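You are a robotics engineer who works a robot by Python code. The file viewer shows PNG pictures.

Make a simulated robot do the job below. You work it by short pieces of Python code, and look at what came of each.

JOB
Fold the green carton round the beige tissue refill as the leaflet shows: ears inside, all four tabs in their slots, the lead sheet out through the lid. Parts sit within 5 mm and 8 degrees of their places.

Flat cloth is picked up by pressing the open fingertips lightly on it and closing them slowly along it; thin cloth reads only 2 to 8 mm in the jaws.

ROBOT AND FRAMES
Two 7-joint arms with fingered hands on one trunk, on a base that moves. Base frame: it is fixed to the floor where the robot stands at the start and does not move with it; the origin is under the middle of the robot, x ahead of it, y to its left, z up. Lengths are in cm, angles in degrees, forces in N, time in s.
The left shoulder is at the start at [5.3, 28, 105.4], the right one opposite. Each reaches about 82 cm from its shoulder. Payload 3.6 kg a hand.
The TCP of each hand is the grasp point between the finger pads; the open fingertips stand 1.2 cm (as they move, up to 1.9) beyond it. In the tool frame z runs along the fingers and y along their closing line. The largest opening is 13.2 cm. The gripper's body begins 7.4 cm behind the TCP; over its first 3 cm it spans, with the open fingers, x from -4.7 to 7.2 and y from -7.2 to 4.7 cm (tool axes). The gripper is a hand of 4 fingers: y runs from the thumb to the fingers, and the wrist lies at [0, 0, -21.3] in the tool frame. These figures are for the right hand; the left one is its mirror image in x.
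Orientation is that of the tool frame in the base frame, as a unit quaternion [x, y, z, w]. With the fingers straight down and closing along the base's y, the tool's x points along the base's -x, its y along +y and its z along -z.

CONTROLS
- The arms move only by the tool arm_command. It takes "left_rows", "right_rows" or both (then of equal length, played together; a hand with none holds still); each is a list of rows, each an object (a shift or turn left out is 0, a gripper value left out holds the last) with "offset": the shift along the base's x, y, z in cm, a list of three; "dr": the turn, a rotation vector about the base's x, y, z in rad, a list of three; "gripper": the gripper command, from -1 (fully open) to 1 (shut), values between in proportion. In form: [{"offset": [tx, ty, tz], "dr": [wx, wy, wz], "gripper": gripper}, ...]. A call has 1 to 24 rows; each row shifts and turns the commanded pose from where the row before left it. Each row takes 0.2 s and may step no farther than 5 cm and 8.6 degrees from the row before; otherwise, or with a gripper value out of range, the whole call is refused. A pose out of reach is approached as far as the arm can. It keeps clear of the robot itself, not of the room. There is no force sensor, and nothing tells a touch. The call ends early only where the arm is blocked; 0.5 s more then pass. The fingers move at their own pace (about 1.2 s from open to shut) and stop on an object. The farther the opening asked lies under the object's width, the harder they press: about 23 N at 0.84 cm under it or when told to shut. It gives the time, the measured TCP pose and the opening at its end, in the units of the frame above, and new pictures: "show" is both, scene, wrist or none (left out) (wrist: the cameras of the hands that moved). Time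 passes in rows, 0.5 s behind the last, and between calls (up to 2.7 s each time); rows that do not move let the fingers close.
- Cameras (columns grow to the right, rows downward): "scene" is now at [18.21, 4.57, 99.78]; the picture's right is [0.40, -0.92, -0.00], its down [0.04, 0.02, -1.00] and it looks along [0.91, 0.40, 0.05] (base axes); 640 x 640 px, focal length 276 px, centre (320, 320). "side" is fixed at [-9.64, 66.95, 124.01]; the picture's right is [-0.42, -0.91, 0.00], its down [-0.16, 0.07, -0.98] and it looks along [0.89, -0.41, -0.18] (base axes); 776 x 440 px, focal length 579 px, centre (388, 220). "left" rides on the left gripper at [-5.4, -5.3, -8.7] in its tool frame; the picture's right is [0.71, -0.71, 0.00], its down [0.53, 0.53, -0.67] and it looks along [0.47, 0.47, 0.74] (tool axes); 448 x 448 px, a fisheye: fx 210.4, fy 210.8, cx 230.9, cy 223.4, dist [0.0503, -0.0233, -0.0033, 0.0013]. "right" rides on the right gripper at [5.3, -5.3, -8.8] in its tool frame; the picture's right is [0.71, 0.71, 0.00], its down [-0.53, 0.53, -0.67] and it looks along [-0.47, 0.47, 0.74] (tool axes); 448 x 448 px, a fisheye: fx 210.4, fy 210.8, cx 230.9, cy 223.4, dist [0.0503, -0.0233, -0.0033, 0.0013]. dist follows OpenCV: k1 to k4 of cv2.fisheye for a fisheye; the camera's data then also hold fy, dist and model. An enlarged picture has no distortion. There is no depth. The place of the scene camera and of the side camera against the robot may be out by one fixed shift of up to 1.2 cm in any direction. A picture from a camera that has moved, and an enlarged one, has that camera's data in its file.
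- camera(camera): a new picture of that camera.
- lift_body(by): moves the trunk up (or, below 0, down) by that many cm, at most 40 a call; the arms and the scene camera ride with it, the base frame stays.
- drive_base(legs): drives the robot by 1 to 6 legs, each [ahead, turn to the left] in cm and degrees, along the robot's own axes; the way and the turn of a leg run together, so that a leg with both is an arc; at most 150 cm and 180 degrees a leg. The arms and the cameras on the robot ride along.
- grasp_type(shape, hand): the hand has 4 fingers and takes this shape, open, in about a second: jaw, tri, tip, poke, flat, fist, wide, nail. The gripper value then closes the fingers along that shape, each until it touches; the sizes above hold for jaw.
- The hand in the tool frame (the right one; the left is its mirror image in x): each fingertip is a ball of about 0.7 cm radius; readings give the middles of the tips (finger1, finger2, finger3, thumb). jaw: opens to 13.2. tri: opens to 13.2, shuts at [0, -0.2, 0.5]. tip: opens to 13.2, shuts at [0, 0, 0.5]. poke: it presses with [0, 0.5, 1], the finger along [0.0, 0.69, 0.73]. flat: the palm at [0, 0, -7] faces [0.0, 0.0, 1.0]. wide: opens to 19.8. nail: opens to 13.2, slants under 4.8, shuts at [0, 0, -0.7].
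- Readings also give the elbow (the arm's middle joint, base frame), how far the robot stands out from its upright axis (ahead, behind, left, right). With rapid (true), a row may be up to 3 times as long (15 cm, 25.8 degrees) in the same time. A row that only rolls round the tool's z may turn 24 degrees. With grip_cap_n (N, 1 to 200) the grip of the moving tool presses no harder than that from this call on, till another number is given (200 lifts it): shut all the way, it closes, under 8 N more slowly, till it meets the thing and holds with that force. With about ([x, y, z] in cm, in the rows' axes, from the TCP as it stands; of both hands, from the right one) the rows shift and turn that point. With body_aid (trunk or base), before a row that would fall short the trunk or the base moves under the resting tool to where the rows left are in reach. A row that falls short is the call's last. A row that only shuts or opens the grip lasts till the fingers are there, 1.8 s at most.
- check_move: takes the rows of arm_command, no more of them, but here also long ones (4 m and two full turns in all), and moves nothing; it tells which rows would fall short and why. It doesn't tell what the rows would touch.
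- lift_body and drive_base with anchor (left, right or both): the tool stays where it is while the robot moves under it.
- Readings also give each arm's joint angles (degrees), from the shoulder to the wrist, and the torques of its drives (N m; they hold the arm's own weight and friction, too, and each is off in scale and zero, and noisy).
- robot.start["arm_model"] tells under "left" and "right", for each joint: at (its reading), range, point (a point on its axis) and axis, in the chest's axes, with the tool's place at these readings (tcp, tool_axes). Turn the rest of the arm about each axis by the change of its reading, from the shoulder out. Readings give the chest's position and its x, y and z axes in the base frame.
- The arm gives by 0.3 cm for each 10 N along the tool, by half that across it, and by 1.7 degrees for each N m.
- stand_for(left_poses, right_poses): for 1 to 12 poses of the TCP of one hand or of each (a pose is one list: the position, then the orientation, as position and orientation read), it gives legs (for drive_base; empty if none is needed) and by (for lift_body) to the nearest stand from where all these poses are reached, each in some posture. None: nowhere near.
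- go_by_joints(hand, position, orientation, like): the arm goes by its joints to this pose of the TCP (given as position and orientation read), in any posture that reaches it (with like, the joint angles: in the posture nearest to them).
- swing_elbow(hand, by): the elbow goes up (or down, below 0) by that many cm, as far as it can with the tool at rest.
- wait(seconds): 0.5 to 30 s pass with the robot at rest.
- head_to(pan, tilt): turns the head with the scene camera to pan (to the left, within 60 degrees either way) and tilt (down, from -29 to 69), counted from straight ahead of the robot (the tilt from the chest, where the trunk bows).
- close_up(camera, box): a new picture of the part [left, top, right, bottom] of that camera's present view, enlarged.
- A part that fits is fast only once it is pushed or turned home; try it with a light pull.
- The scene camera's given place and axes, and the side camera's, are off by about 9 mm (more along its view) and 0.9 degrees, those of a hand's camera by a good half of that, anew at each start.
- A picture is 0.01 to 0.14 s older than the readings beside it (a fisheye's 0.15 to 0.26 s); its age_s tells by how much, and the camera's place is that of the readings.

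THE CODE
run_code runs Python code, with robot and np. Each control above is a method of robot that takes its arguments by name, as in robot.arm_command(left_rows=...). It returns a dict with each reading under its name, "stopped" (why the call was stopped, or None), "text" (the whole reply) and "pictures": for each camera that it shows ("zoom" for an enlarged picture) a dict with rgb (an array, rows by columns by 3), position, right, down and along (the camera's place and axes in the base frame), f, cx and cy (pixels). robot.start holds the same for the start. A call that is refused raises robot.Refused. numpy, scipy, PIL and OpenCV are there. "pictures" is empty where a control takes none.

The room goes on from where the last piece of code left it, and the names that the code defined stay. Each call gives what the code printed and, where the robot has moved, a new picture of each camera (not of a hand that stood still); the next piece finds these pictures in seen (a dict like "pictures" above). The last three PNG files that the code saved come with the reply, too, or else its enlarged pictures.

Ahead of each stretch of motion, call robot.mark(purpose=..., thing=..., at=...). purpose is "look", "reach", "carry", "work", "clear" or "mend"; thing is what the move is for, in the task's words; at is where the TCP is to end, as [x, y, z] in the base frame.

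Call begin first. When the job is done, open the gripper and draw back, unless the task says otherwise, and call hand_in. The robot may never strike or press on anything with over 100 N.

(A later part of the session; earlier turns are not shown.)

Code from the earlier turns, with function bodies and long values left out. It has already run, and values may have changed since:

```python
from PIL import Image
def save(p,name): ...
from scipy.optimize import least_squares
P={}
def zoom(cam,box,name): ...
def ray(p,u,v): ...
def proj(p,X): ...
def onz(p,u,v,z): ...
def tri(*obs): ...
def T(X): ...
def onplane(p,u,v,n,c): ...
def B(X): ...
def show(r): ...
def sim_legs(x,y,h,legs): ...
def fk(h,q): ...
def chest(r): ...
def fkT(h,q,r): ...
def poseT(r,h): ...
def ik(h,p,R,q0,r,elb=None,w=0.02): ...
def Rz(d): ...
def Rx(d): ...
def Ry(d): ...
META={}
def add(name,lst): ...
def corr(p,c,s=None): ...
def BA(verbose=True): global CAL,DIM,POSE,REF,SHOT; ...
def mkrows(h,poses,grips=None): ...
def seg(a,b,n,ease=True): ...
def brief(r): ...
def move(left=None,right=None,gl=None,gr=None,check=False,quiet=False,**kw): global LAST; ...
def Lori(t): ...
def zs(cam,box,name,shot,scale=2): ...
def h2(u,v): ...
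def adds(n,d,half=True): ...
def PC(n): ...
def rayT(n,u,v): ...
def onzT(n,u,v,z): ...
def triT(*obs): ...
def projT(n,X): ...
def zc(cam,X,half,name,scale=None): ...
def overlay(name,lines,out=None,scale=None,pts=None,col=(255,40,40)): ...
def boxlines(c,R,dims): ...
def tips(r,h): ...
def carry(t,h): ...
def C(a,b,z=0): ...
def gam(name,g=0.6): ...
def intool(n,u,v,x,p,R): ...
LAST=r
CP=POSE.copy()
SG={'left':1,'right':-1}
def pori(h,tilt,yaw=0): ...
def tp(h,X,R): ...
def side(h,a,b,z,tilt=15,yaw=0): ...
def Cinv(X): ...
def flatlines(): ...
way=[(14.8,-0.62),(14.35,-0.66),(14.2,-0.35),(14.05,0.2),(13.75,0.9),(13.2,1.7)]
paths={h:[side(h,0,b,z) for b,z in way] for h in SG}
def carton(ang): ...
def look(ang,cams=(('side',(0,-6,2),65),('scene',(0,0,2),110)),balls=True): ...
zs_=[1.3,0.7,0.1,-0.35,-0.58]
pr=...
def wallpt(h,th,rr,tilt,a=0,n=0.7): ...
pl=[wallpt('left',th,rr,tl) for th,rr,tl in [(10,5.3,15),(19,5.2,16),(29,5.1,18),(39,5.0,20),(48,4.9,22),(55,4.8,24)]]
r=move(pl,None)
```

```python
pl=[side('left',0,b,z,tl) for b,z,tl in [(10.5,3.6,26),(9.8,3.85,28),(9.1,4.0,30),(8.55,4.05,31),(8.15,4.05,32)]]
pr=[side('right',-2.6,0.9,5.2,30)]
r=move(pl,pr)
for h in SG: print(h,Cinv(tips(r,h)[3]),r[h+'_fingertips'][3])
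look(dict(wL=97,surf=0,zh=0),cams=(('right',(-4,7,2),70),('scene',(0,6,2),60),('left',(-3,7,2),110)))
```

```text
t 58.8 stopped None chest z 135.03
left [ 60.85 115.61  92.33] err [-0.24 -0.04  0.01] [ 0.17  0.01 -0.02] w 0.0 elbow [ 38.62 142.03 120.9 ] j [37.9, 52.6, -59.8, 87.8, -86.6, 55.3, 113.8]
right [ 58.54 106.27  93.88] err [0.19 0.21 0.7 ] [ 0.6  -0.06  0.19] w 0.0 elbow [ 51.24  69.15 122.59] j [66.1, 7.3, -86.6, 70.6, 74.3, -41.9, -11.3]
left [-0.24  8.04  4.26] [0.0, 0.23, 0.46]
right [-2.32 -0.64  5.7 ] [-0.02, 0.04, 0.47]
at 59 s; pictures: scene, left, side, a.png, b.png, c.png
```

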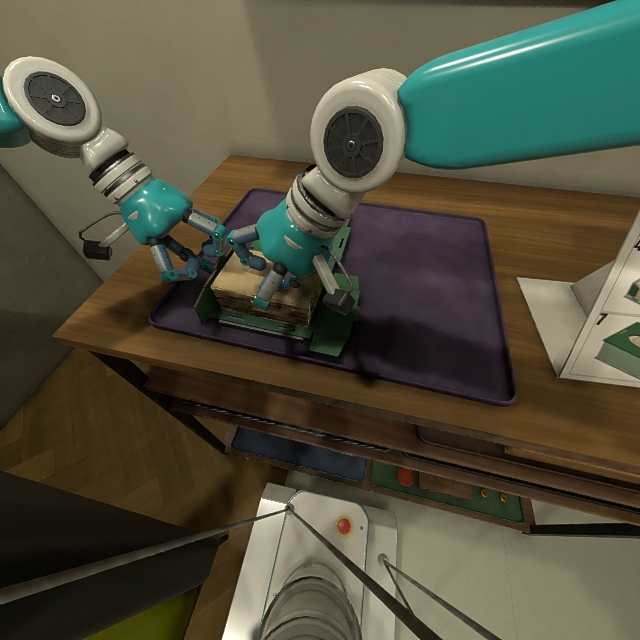

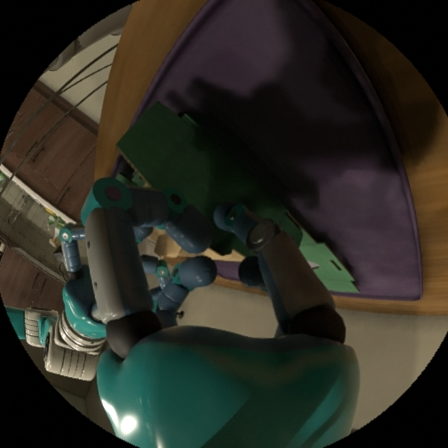

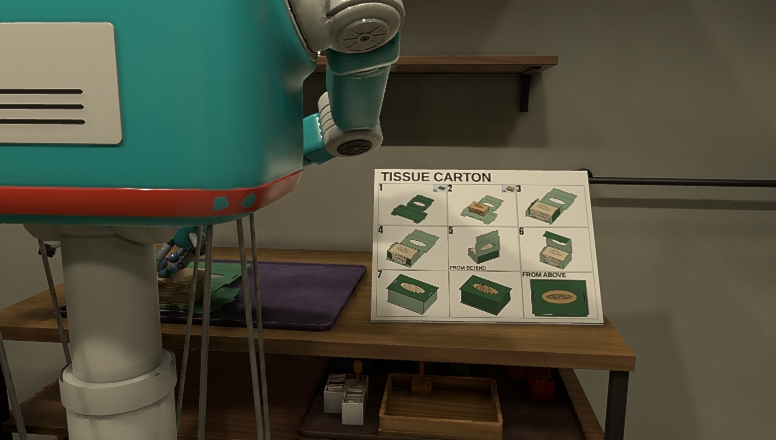

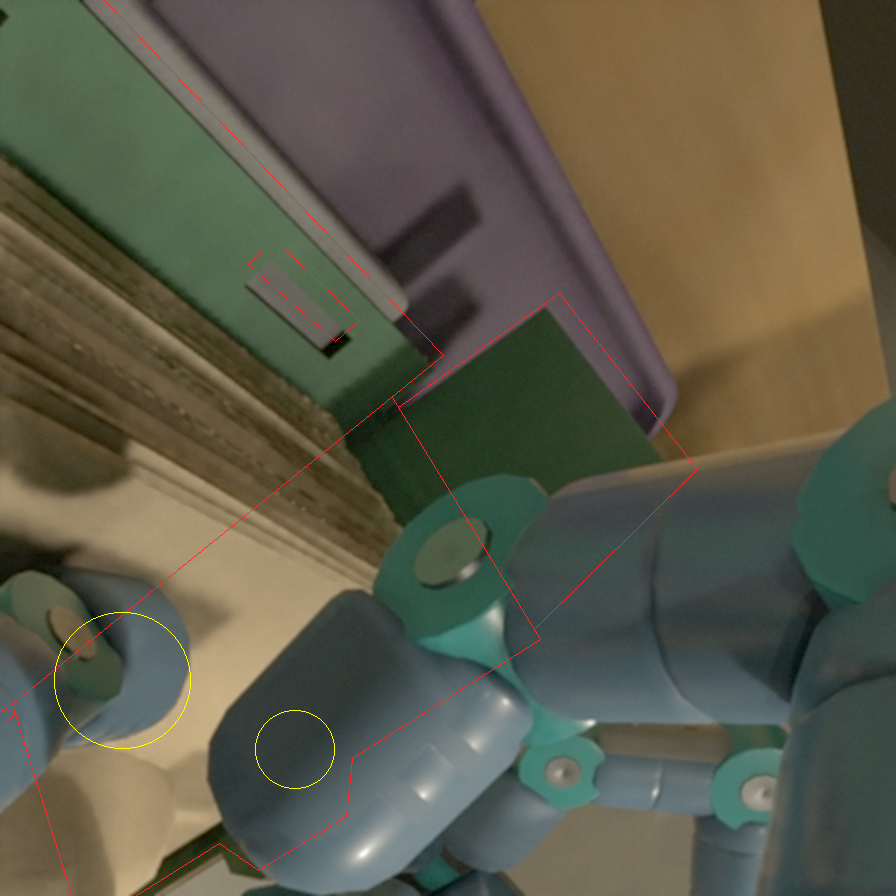

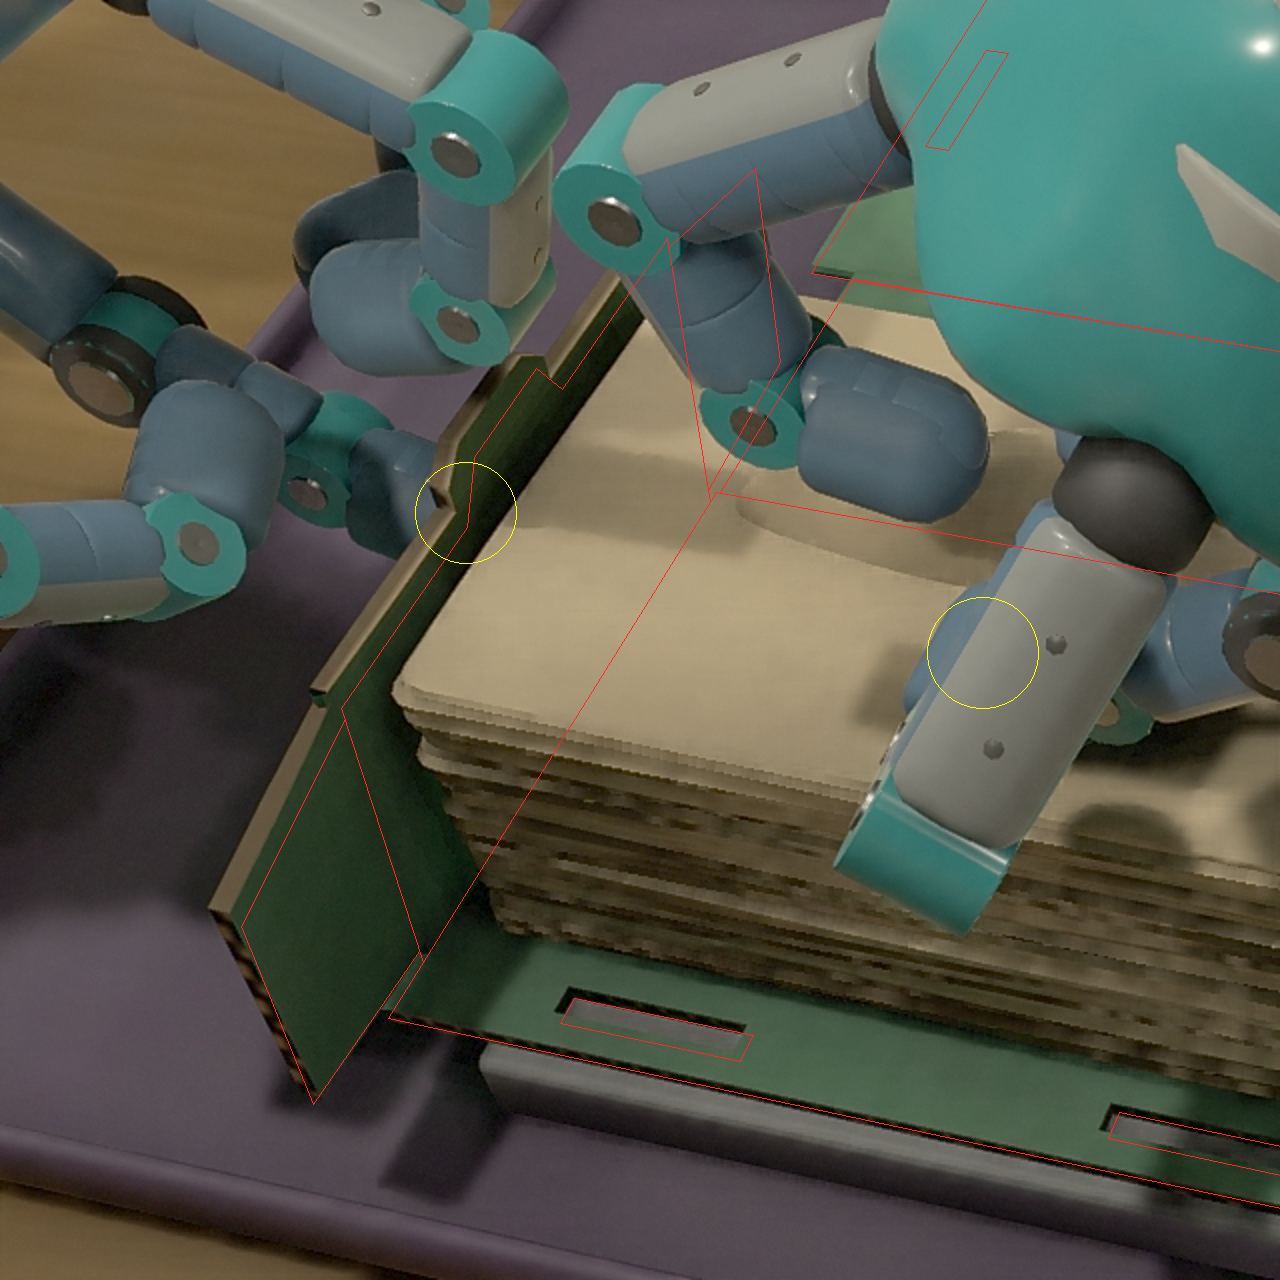

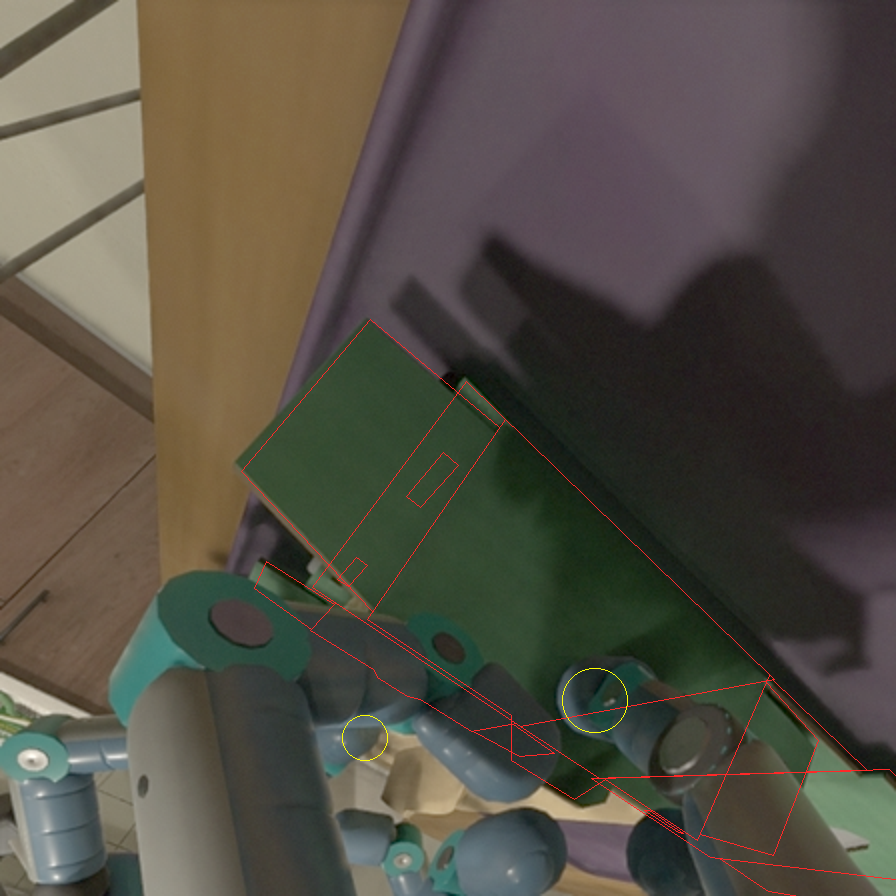

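```python
P['w0']=P['b']; META['w0']=('scene','w0')
r=move([side('left',0,8.8,4.05,32),side('left',0,9.6,4.05,32)],None)
for h in SG: print(h,Cinv(tips(r,h)[3]),r[h+'_fingertips'][3])
look(dict(wL=90,surf=0,zh=0),cams=(('scene',(0,6,2),60),))
```

```text
t 60.4 stopped None chest z 135.03
left [ 60.99 117.05  92.24] err [-0.13 -0.06 -0.08] [0.27 0.19 0.08] w 0.0 elbow [ 38.43 141.99 121.23] j [37.4, 53.5, -59.2, 86.6, -85.0, 55.9, 111.2]
right [ 58.54 106.24  93.9 ] err [0.19 0.19 0.72] [ 0.6  -0.06  0.19] w 0.0 elbow [ 51.46  69.29 122.27] j [66.1, 7.4, -86.6, 70.7, 74.3, -41.9, -11.2]
left [-0.12  9.79  3.93] [0.01, -0.17, 0.5]
right [-2.32 -0.67  5.72] [-0.02, 0.04, 0.47]
at 60 s; pictures: scene, left, side, a.png
```

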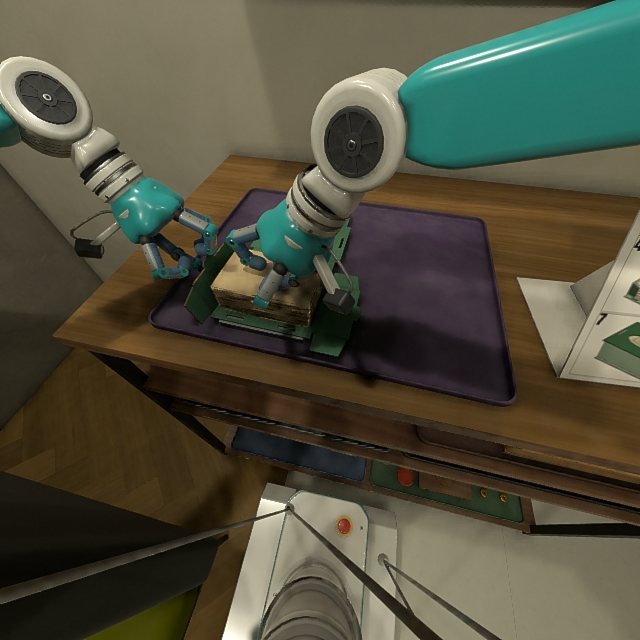

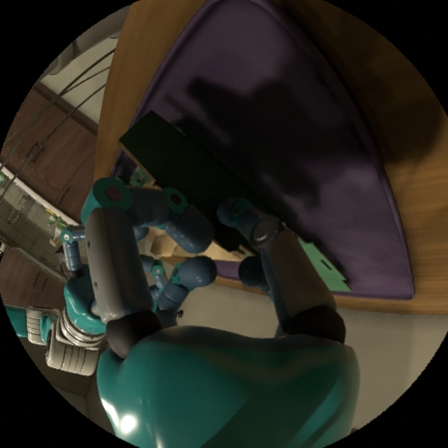

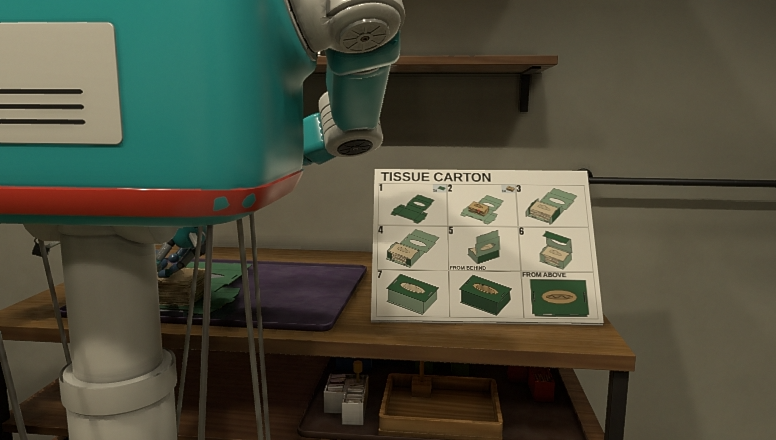

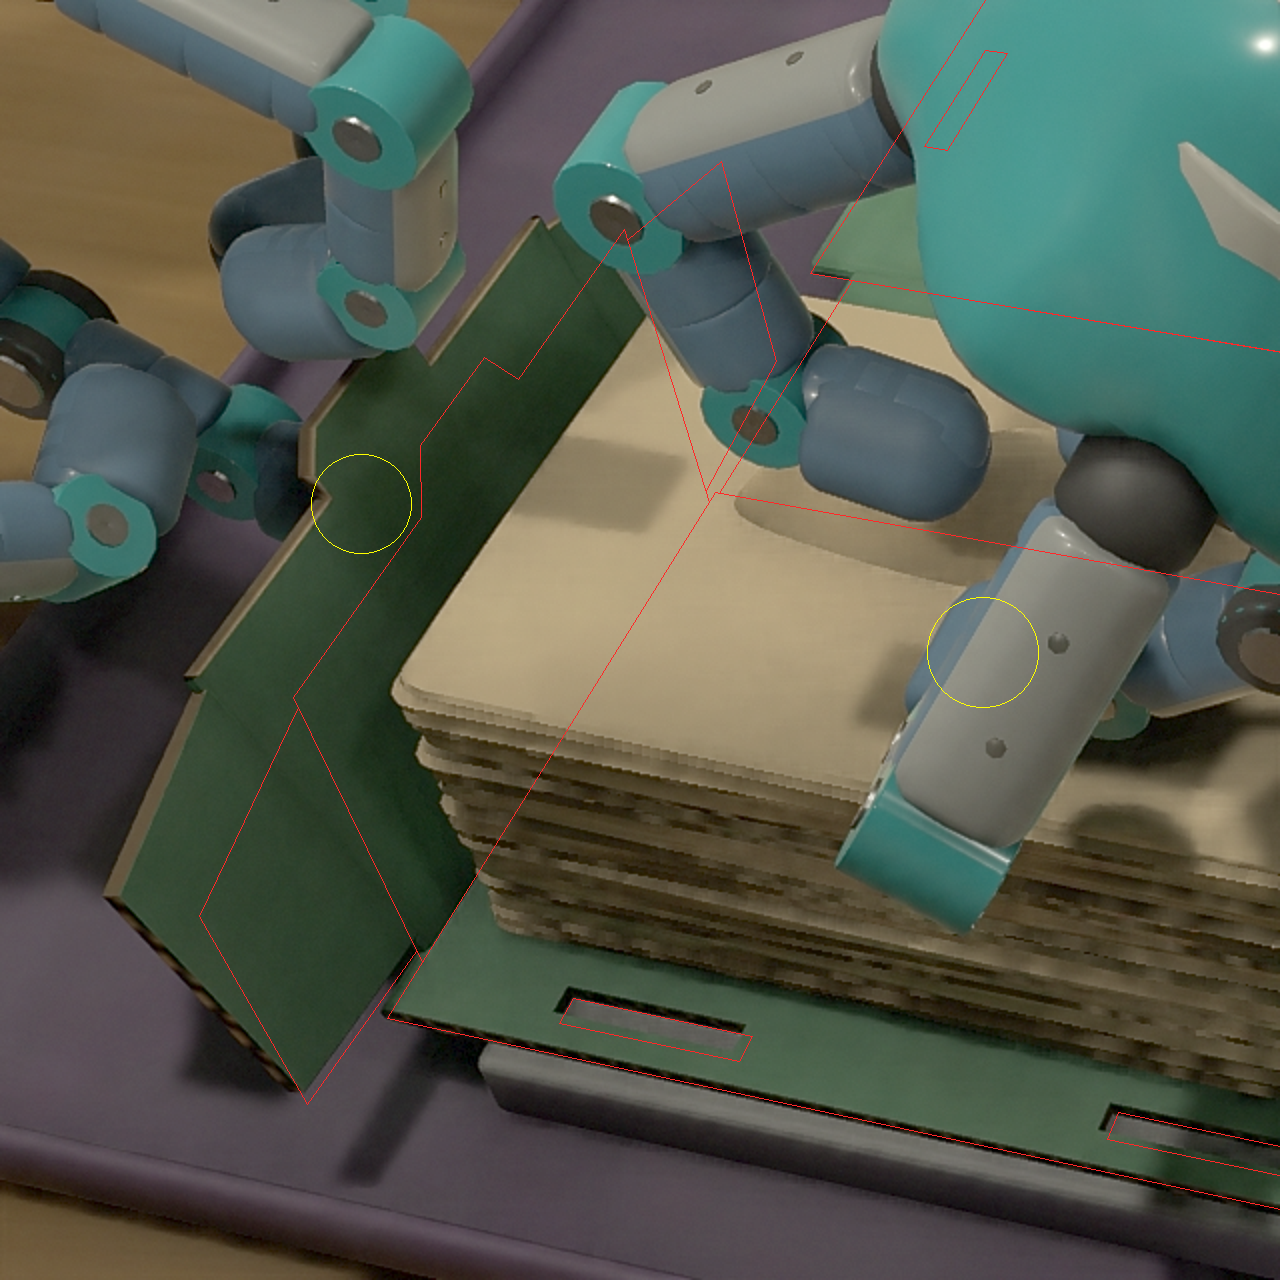

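```python
P['w1']=P['a']; META['w1']=('scene','w1')
r=move([side('left',0,10.6,3.8,32),side('left',0,11.8,3.4,32)],None)
for h in SG: print(h,Cinv(tips(r,h)[3]),r[h+'_fingertips'][3])
look(dict(wL=70,surf=0,zh=0),cams=(('scene',(0,6,2),60),))
```

```text
t 61.3 stopped None chest z 135.03
left [ 61.13 119.22  91.57] err [-0.03 -0.08 -0.1 ] [ 0.17  0.01 -0.02] w 0.0 elbow [ 37.96 142.87 121.21] j [36.1, 54.6, -58.2, 84.2, -82.8, 56.5, 106.6]
right [ 58.54 106.23  93.9 ] err [0.18 0.18 0.72] [ 0.6  -0.06  0.19] w 0.0 elbow [ 51.46  69.29 122.27] j [66.1, 7.4, -86.6, 70.7, 74.3, -41.9, -11.2]
left [-0.07 11.81  3.35] [-0.04, 0.01, 0.5]
right [-2.32 -0.68  5.72] [-0.02, 0.04, 0.47]
at 61 s; pictures: scene, left, side, a.png
```

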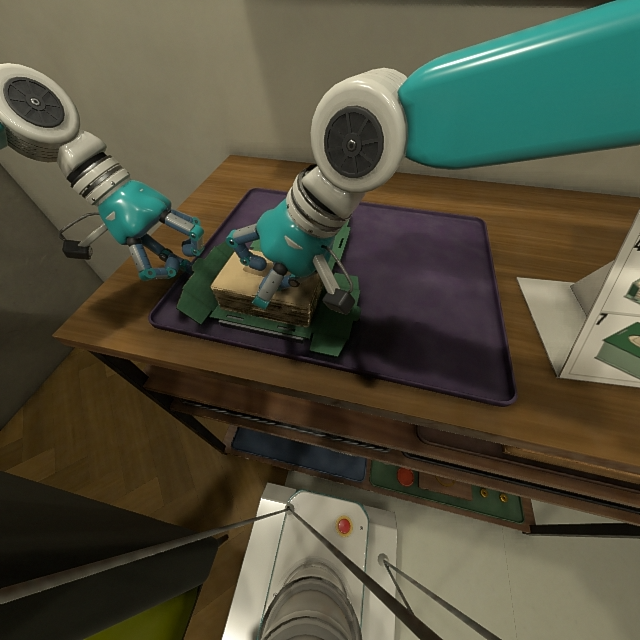

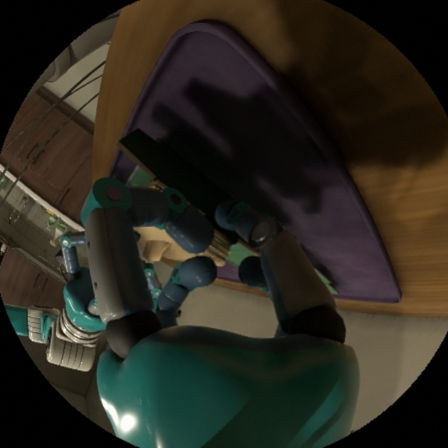

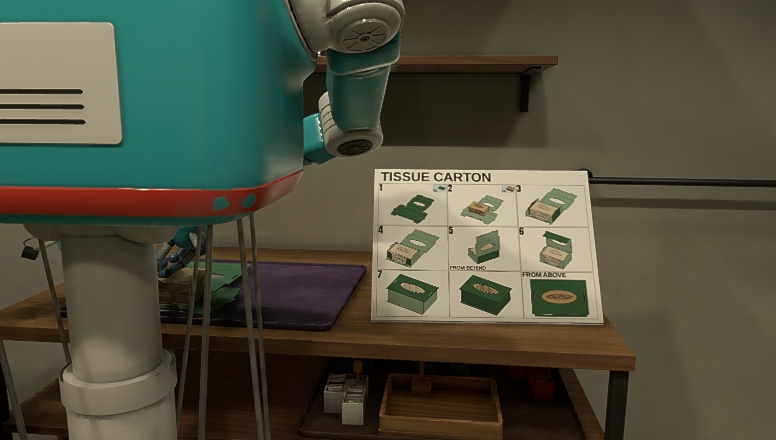

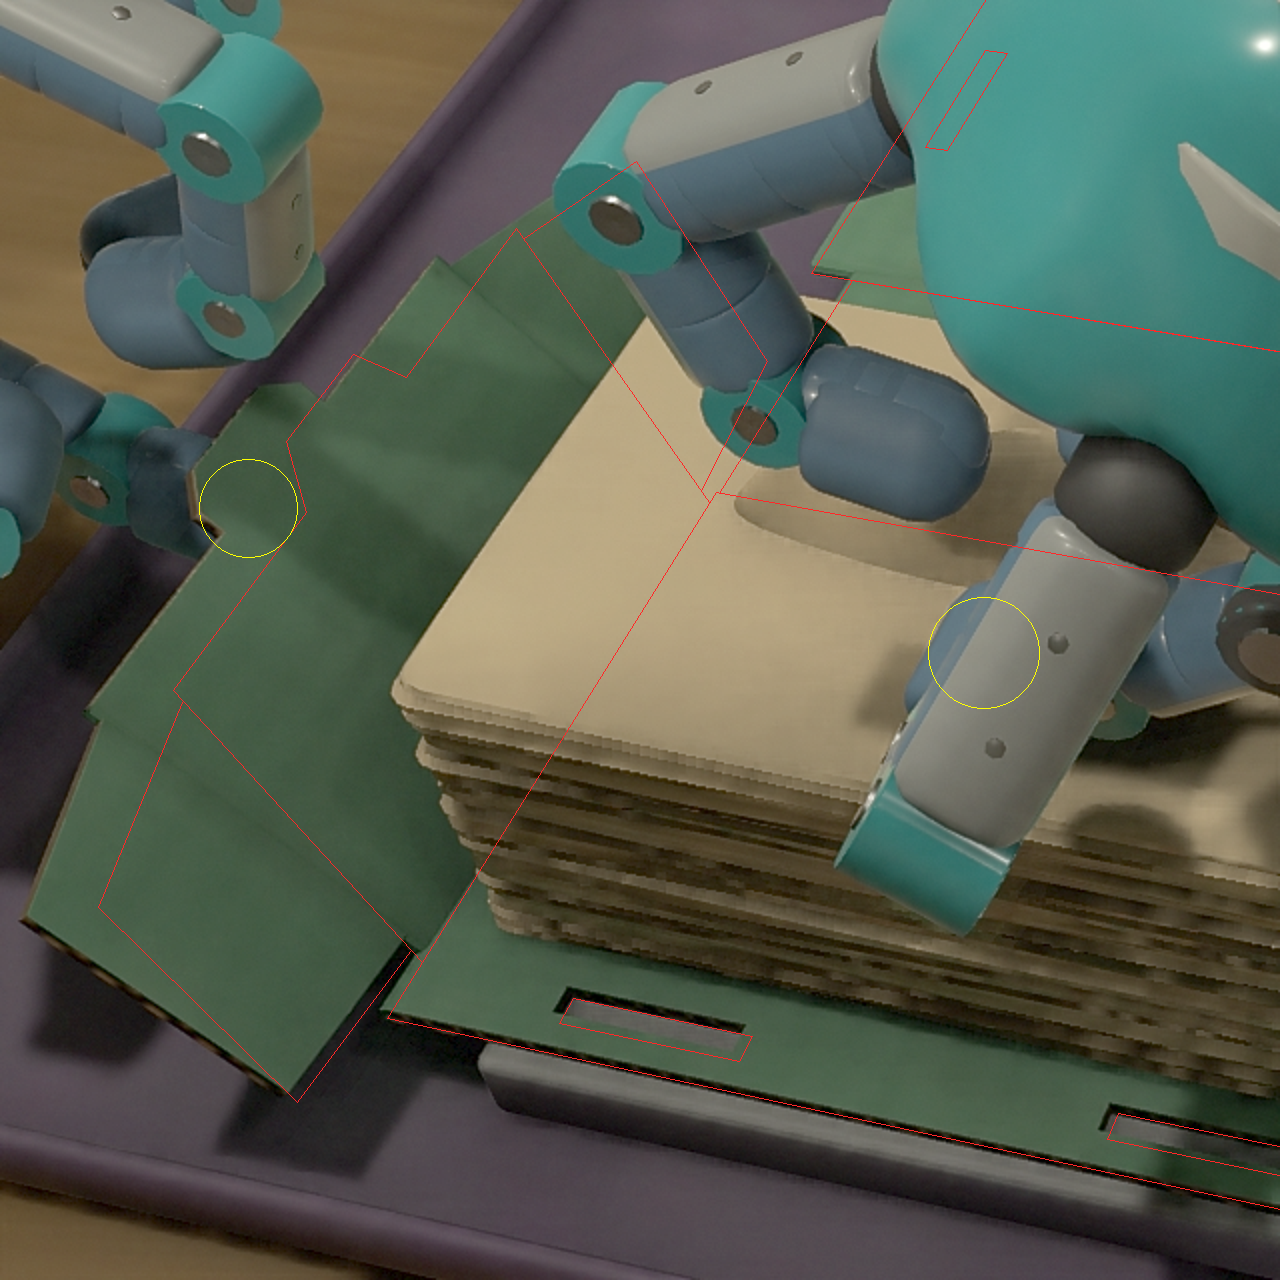

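```python
P['w2']=P['a']; META['w2']=('scene','w2')
W={'w0':dict(wF=(327,693),eo=(232,915),ei=(317,1095),t1=(455,508),t2=(452,447),t3=(545,357)),
   'w1':dict(wF=(200,678),eo=(122,898),ei=(302,1090),t1=(330,495),t2=(315,428),wB=(541,218)),
   'w2':dict(wF=(91,710),eo=(32,918),ei=(291,1093),t1=(222,535),t2=(194,466),wB=(438,257))}
WP=dict(wF=(-4.86,13.04),eo=(-7.78,12.14),ei=(-7.78,8.22),t1=(-1.43,13.04),t2=(-0.92,13.85),t3=(0.92,13.85),wB=(4.86,13.04))
def f(x):
    da,db,hb,hz=x[:4]; e=[]
    for n,th in zip(W,x[4:]):
        for k,uv in W[n].items():
            o=np.array([0,hb,hz]); X=Rx(th)@(np.array([*WP[k],0])-o)+o
            e.append(projT(n,C(*(X+[da,db,0])))-h2(*uv))
        for X,uv in [((-4.95,5.36,0),(568,987)),((-4.95,2.67,0),(746,1025)),((-5.4,5.36,0),(555,1011)),((-5.91,7.72,0),(381,1009))]:
            e.append(projT(n,C(*(np.array(X)+[da,db,0])))-h2(*uv))
    return np.concatenate(e)
s=least_squares(f,[0,0,7.72,0,96,76,53]); print(s.x,np.abs(s.fun).max())
r=move([side('left',0,13.0,2.6,28),side('left',0,14.2,1.7,24)],None)
for h in SG: print(h,Cinv(tips(r,h)[3]),r[h+'_fingertips'][3])
look(dict(wL=50,surf=0,zh=0),cams=(('scene',(0,7,2),60),))
```

```text
[ 0.15  0.16  7.64 -0.07 94.7  74.3  49.85] 10.116144864889861
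t 62.4 stopped None chest z 135.03
left [ 61.1  121.67  89.86] err [-0.11  0.03 -0.15] [-0.05 -0.14 -0.04] w 0.0 elbow [ 37.97 142.46 121.36] j [38.0, 55.0, -61.8, 83.7, -89.7, 56.6, 111.2]
right [ 58.53 106.24  93.87] err [0.18 0.19 0.69] [ 0.6  -0.06  0.19] w 0.0 elbow [ 51.46  69.29 122.27] j [66.1, 7.3, -86.7, 70.6, 74.3, -41.9, -11.2]
left [-0.1  14.36  1.53] [0.01, -0.05, 0.56]
right [-2.33 -0.67  5.69] [-0.02, 0.04, 0.47]
at 62 s; pictures: scene, left, side, a.png
```

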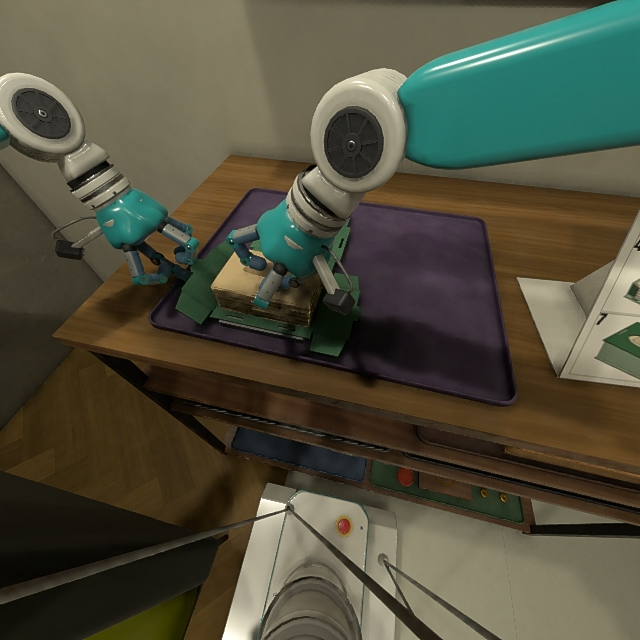

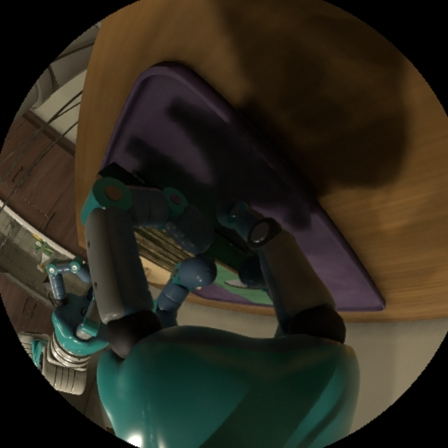

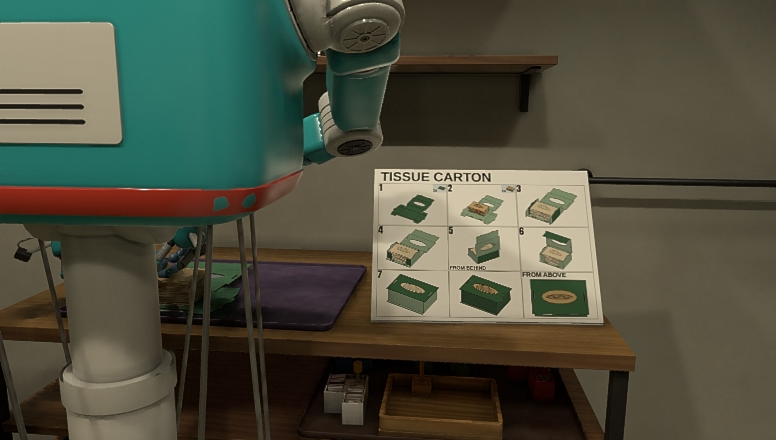

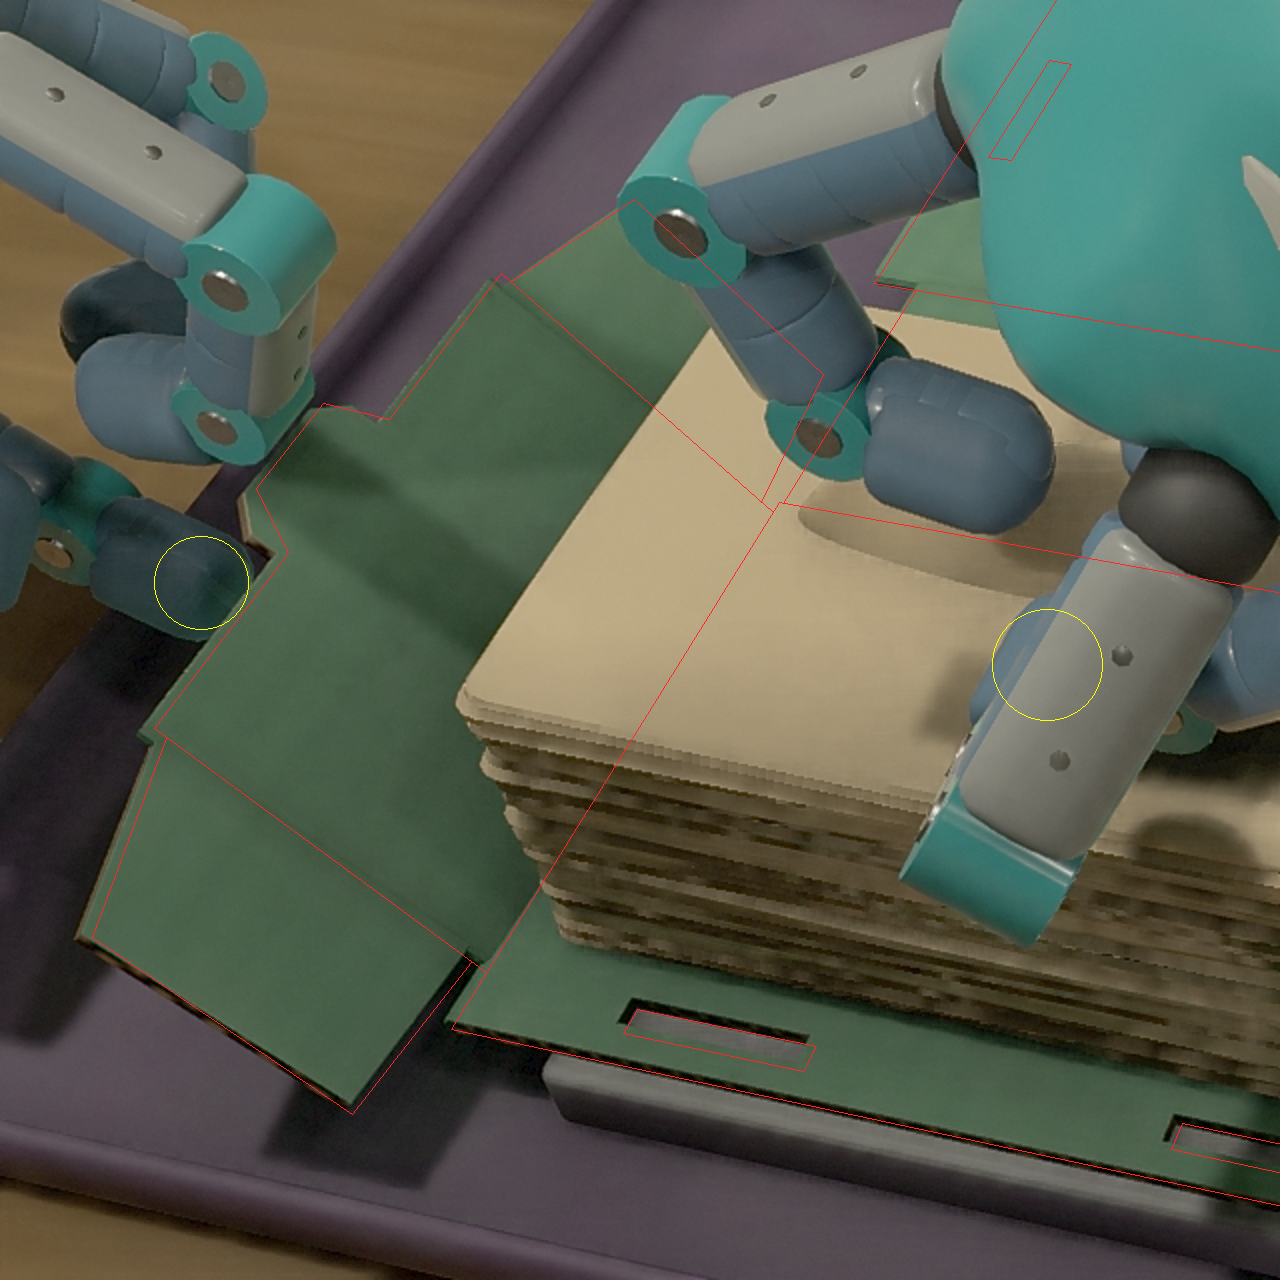

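```python
CP[0]+=0.15; CP[1]+=0.16
LOG=[]
def tq(r,h='left'): print('  t',r['time_s'],h,'tip',Cinv(tips(r,h)[3]),'torques',r[h+'_joint torques'])
tq(LAST)
def wallpt(h,th,rr,tilt,a=0,n=1.1):
    t=np.radians(th); return side(h,a,7.66+rr*np.cos(t)+n*np.sin(t),rr*np.sin(t)-n*np.cos(t),tilt)
pl=[wallpt('left',th,rr,tl) for th,rr,tl in [(38,5.4,26),(48,4.7,28),(60,4.4,30),(72,4.3,32),(83,4.2,32),(92,4.1,32),(98,4.1,32),(101,4.1,32)]]
r=move(pl,None); tq(r)
look(dict(wL=100,surf=0,zh=0),cams=(('scene',(0,7,2),60),)); P['w3']=P['a']; META['w3']=('scene','w3'); Image.open('a.png').save('w3.png')
for i in range(2):
    r=robot.wait(seconds=4); tq(r)
pl=[wallpt('left',th,rr,tl) for th,rr,tl in [(92,4.1,32),(80,4.2,32),(66,4.3,32),(54,4.5,32),(44,4.6,32)]]
r=move(pl,None); tq(r)
zc('scene',C(0,7,2),60,'b'); gam('b'); overlay('b',carton(dict(wL=55,zh=0)),pts=[(tips(r,'left')[3],0.7)],scale=2)
```

```text
t 62.4 left tip [-0.25 14.19  1.53] torques [11.15, 7.19, 3.86, 1.99, 0.13, -0.16, 0.09]
t 64.3 stopped None chest z 135.03
left [ 61.28 115.56  92.57] err [ 0.05 -0.06  0.07] [-0.04 -0.04  0.  ] w 0.0 elbow [ 38.76 141.91 120.68] j [38.1, 52.6, -59.7, 87.5, -86.1, 55.4, 113.5]
right [ 58.54 106.22  93.86] err [0.19 0.17 0.68] [ 0.46 -0.1   0.21] w 0.0 elbow [ 51.46  69.29 122.27] j [66.1, 7.4, -86.7, 70.6, 74.3, -41.9, -11.2]
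  t 64.3 left tip [0.04 7.95 4.2 ] torques [11.08, 5.14, 4.22, 2.8, 0.49, -0.26, 0.08]
  t 68.3 left tip [0.   8.01 4.37] torques [10.7, 5.66, 4.02, 2.44, 0.35, -0.15, 0.06]
  t 72.3 left tip [-0.    8.02  4.36] torques [10.82, 5.52, 4.13, 2.46, 0.38, -0.2, 0.08]
t 73.7 stopped None chest z 135.03
left [ 61.28 119.35  90.67] err [-0.04 -0.05 -0.  ] [-0.15 -0.07  0.01] w 0.0 elbow [ 37.5  142.21 120.37] j [35.7, 53.4, -58.3, 81.9, -82.3, 56.0, 104.7]
right [ 58.47 106.07  93.91] err [0.11 0.02 0.73] [ 0.46 -0.1   0.21] w 0.0 elbow [ 51.46  69.29 122.27] j [66.1, 7.4, -86.7, 70.6, 74.3, -41.9, -11.2]
  t 73.7 left tip [-0.07 11.8   2.45] torques [10.78, 7.31, 4.2, 2.18, 0.32, -0.03, 0.03]
at 74 s; pictures: scene, left, side, a.png, w3.png, b.png
```

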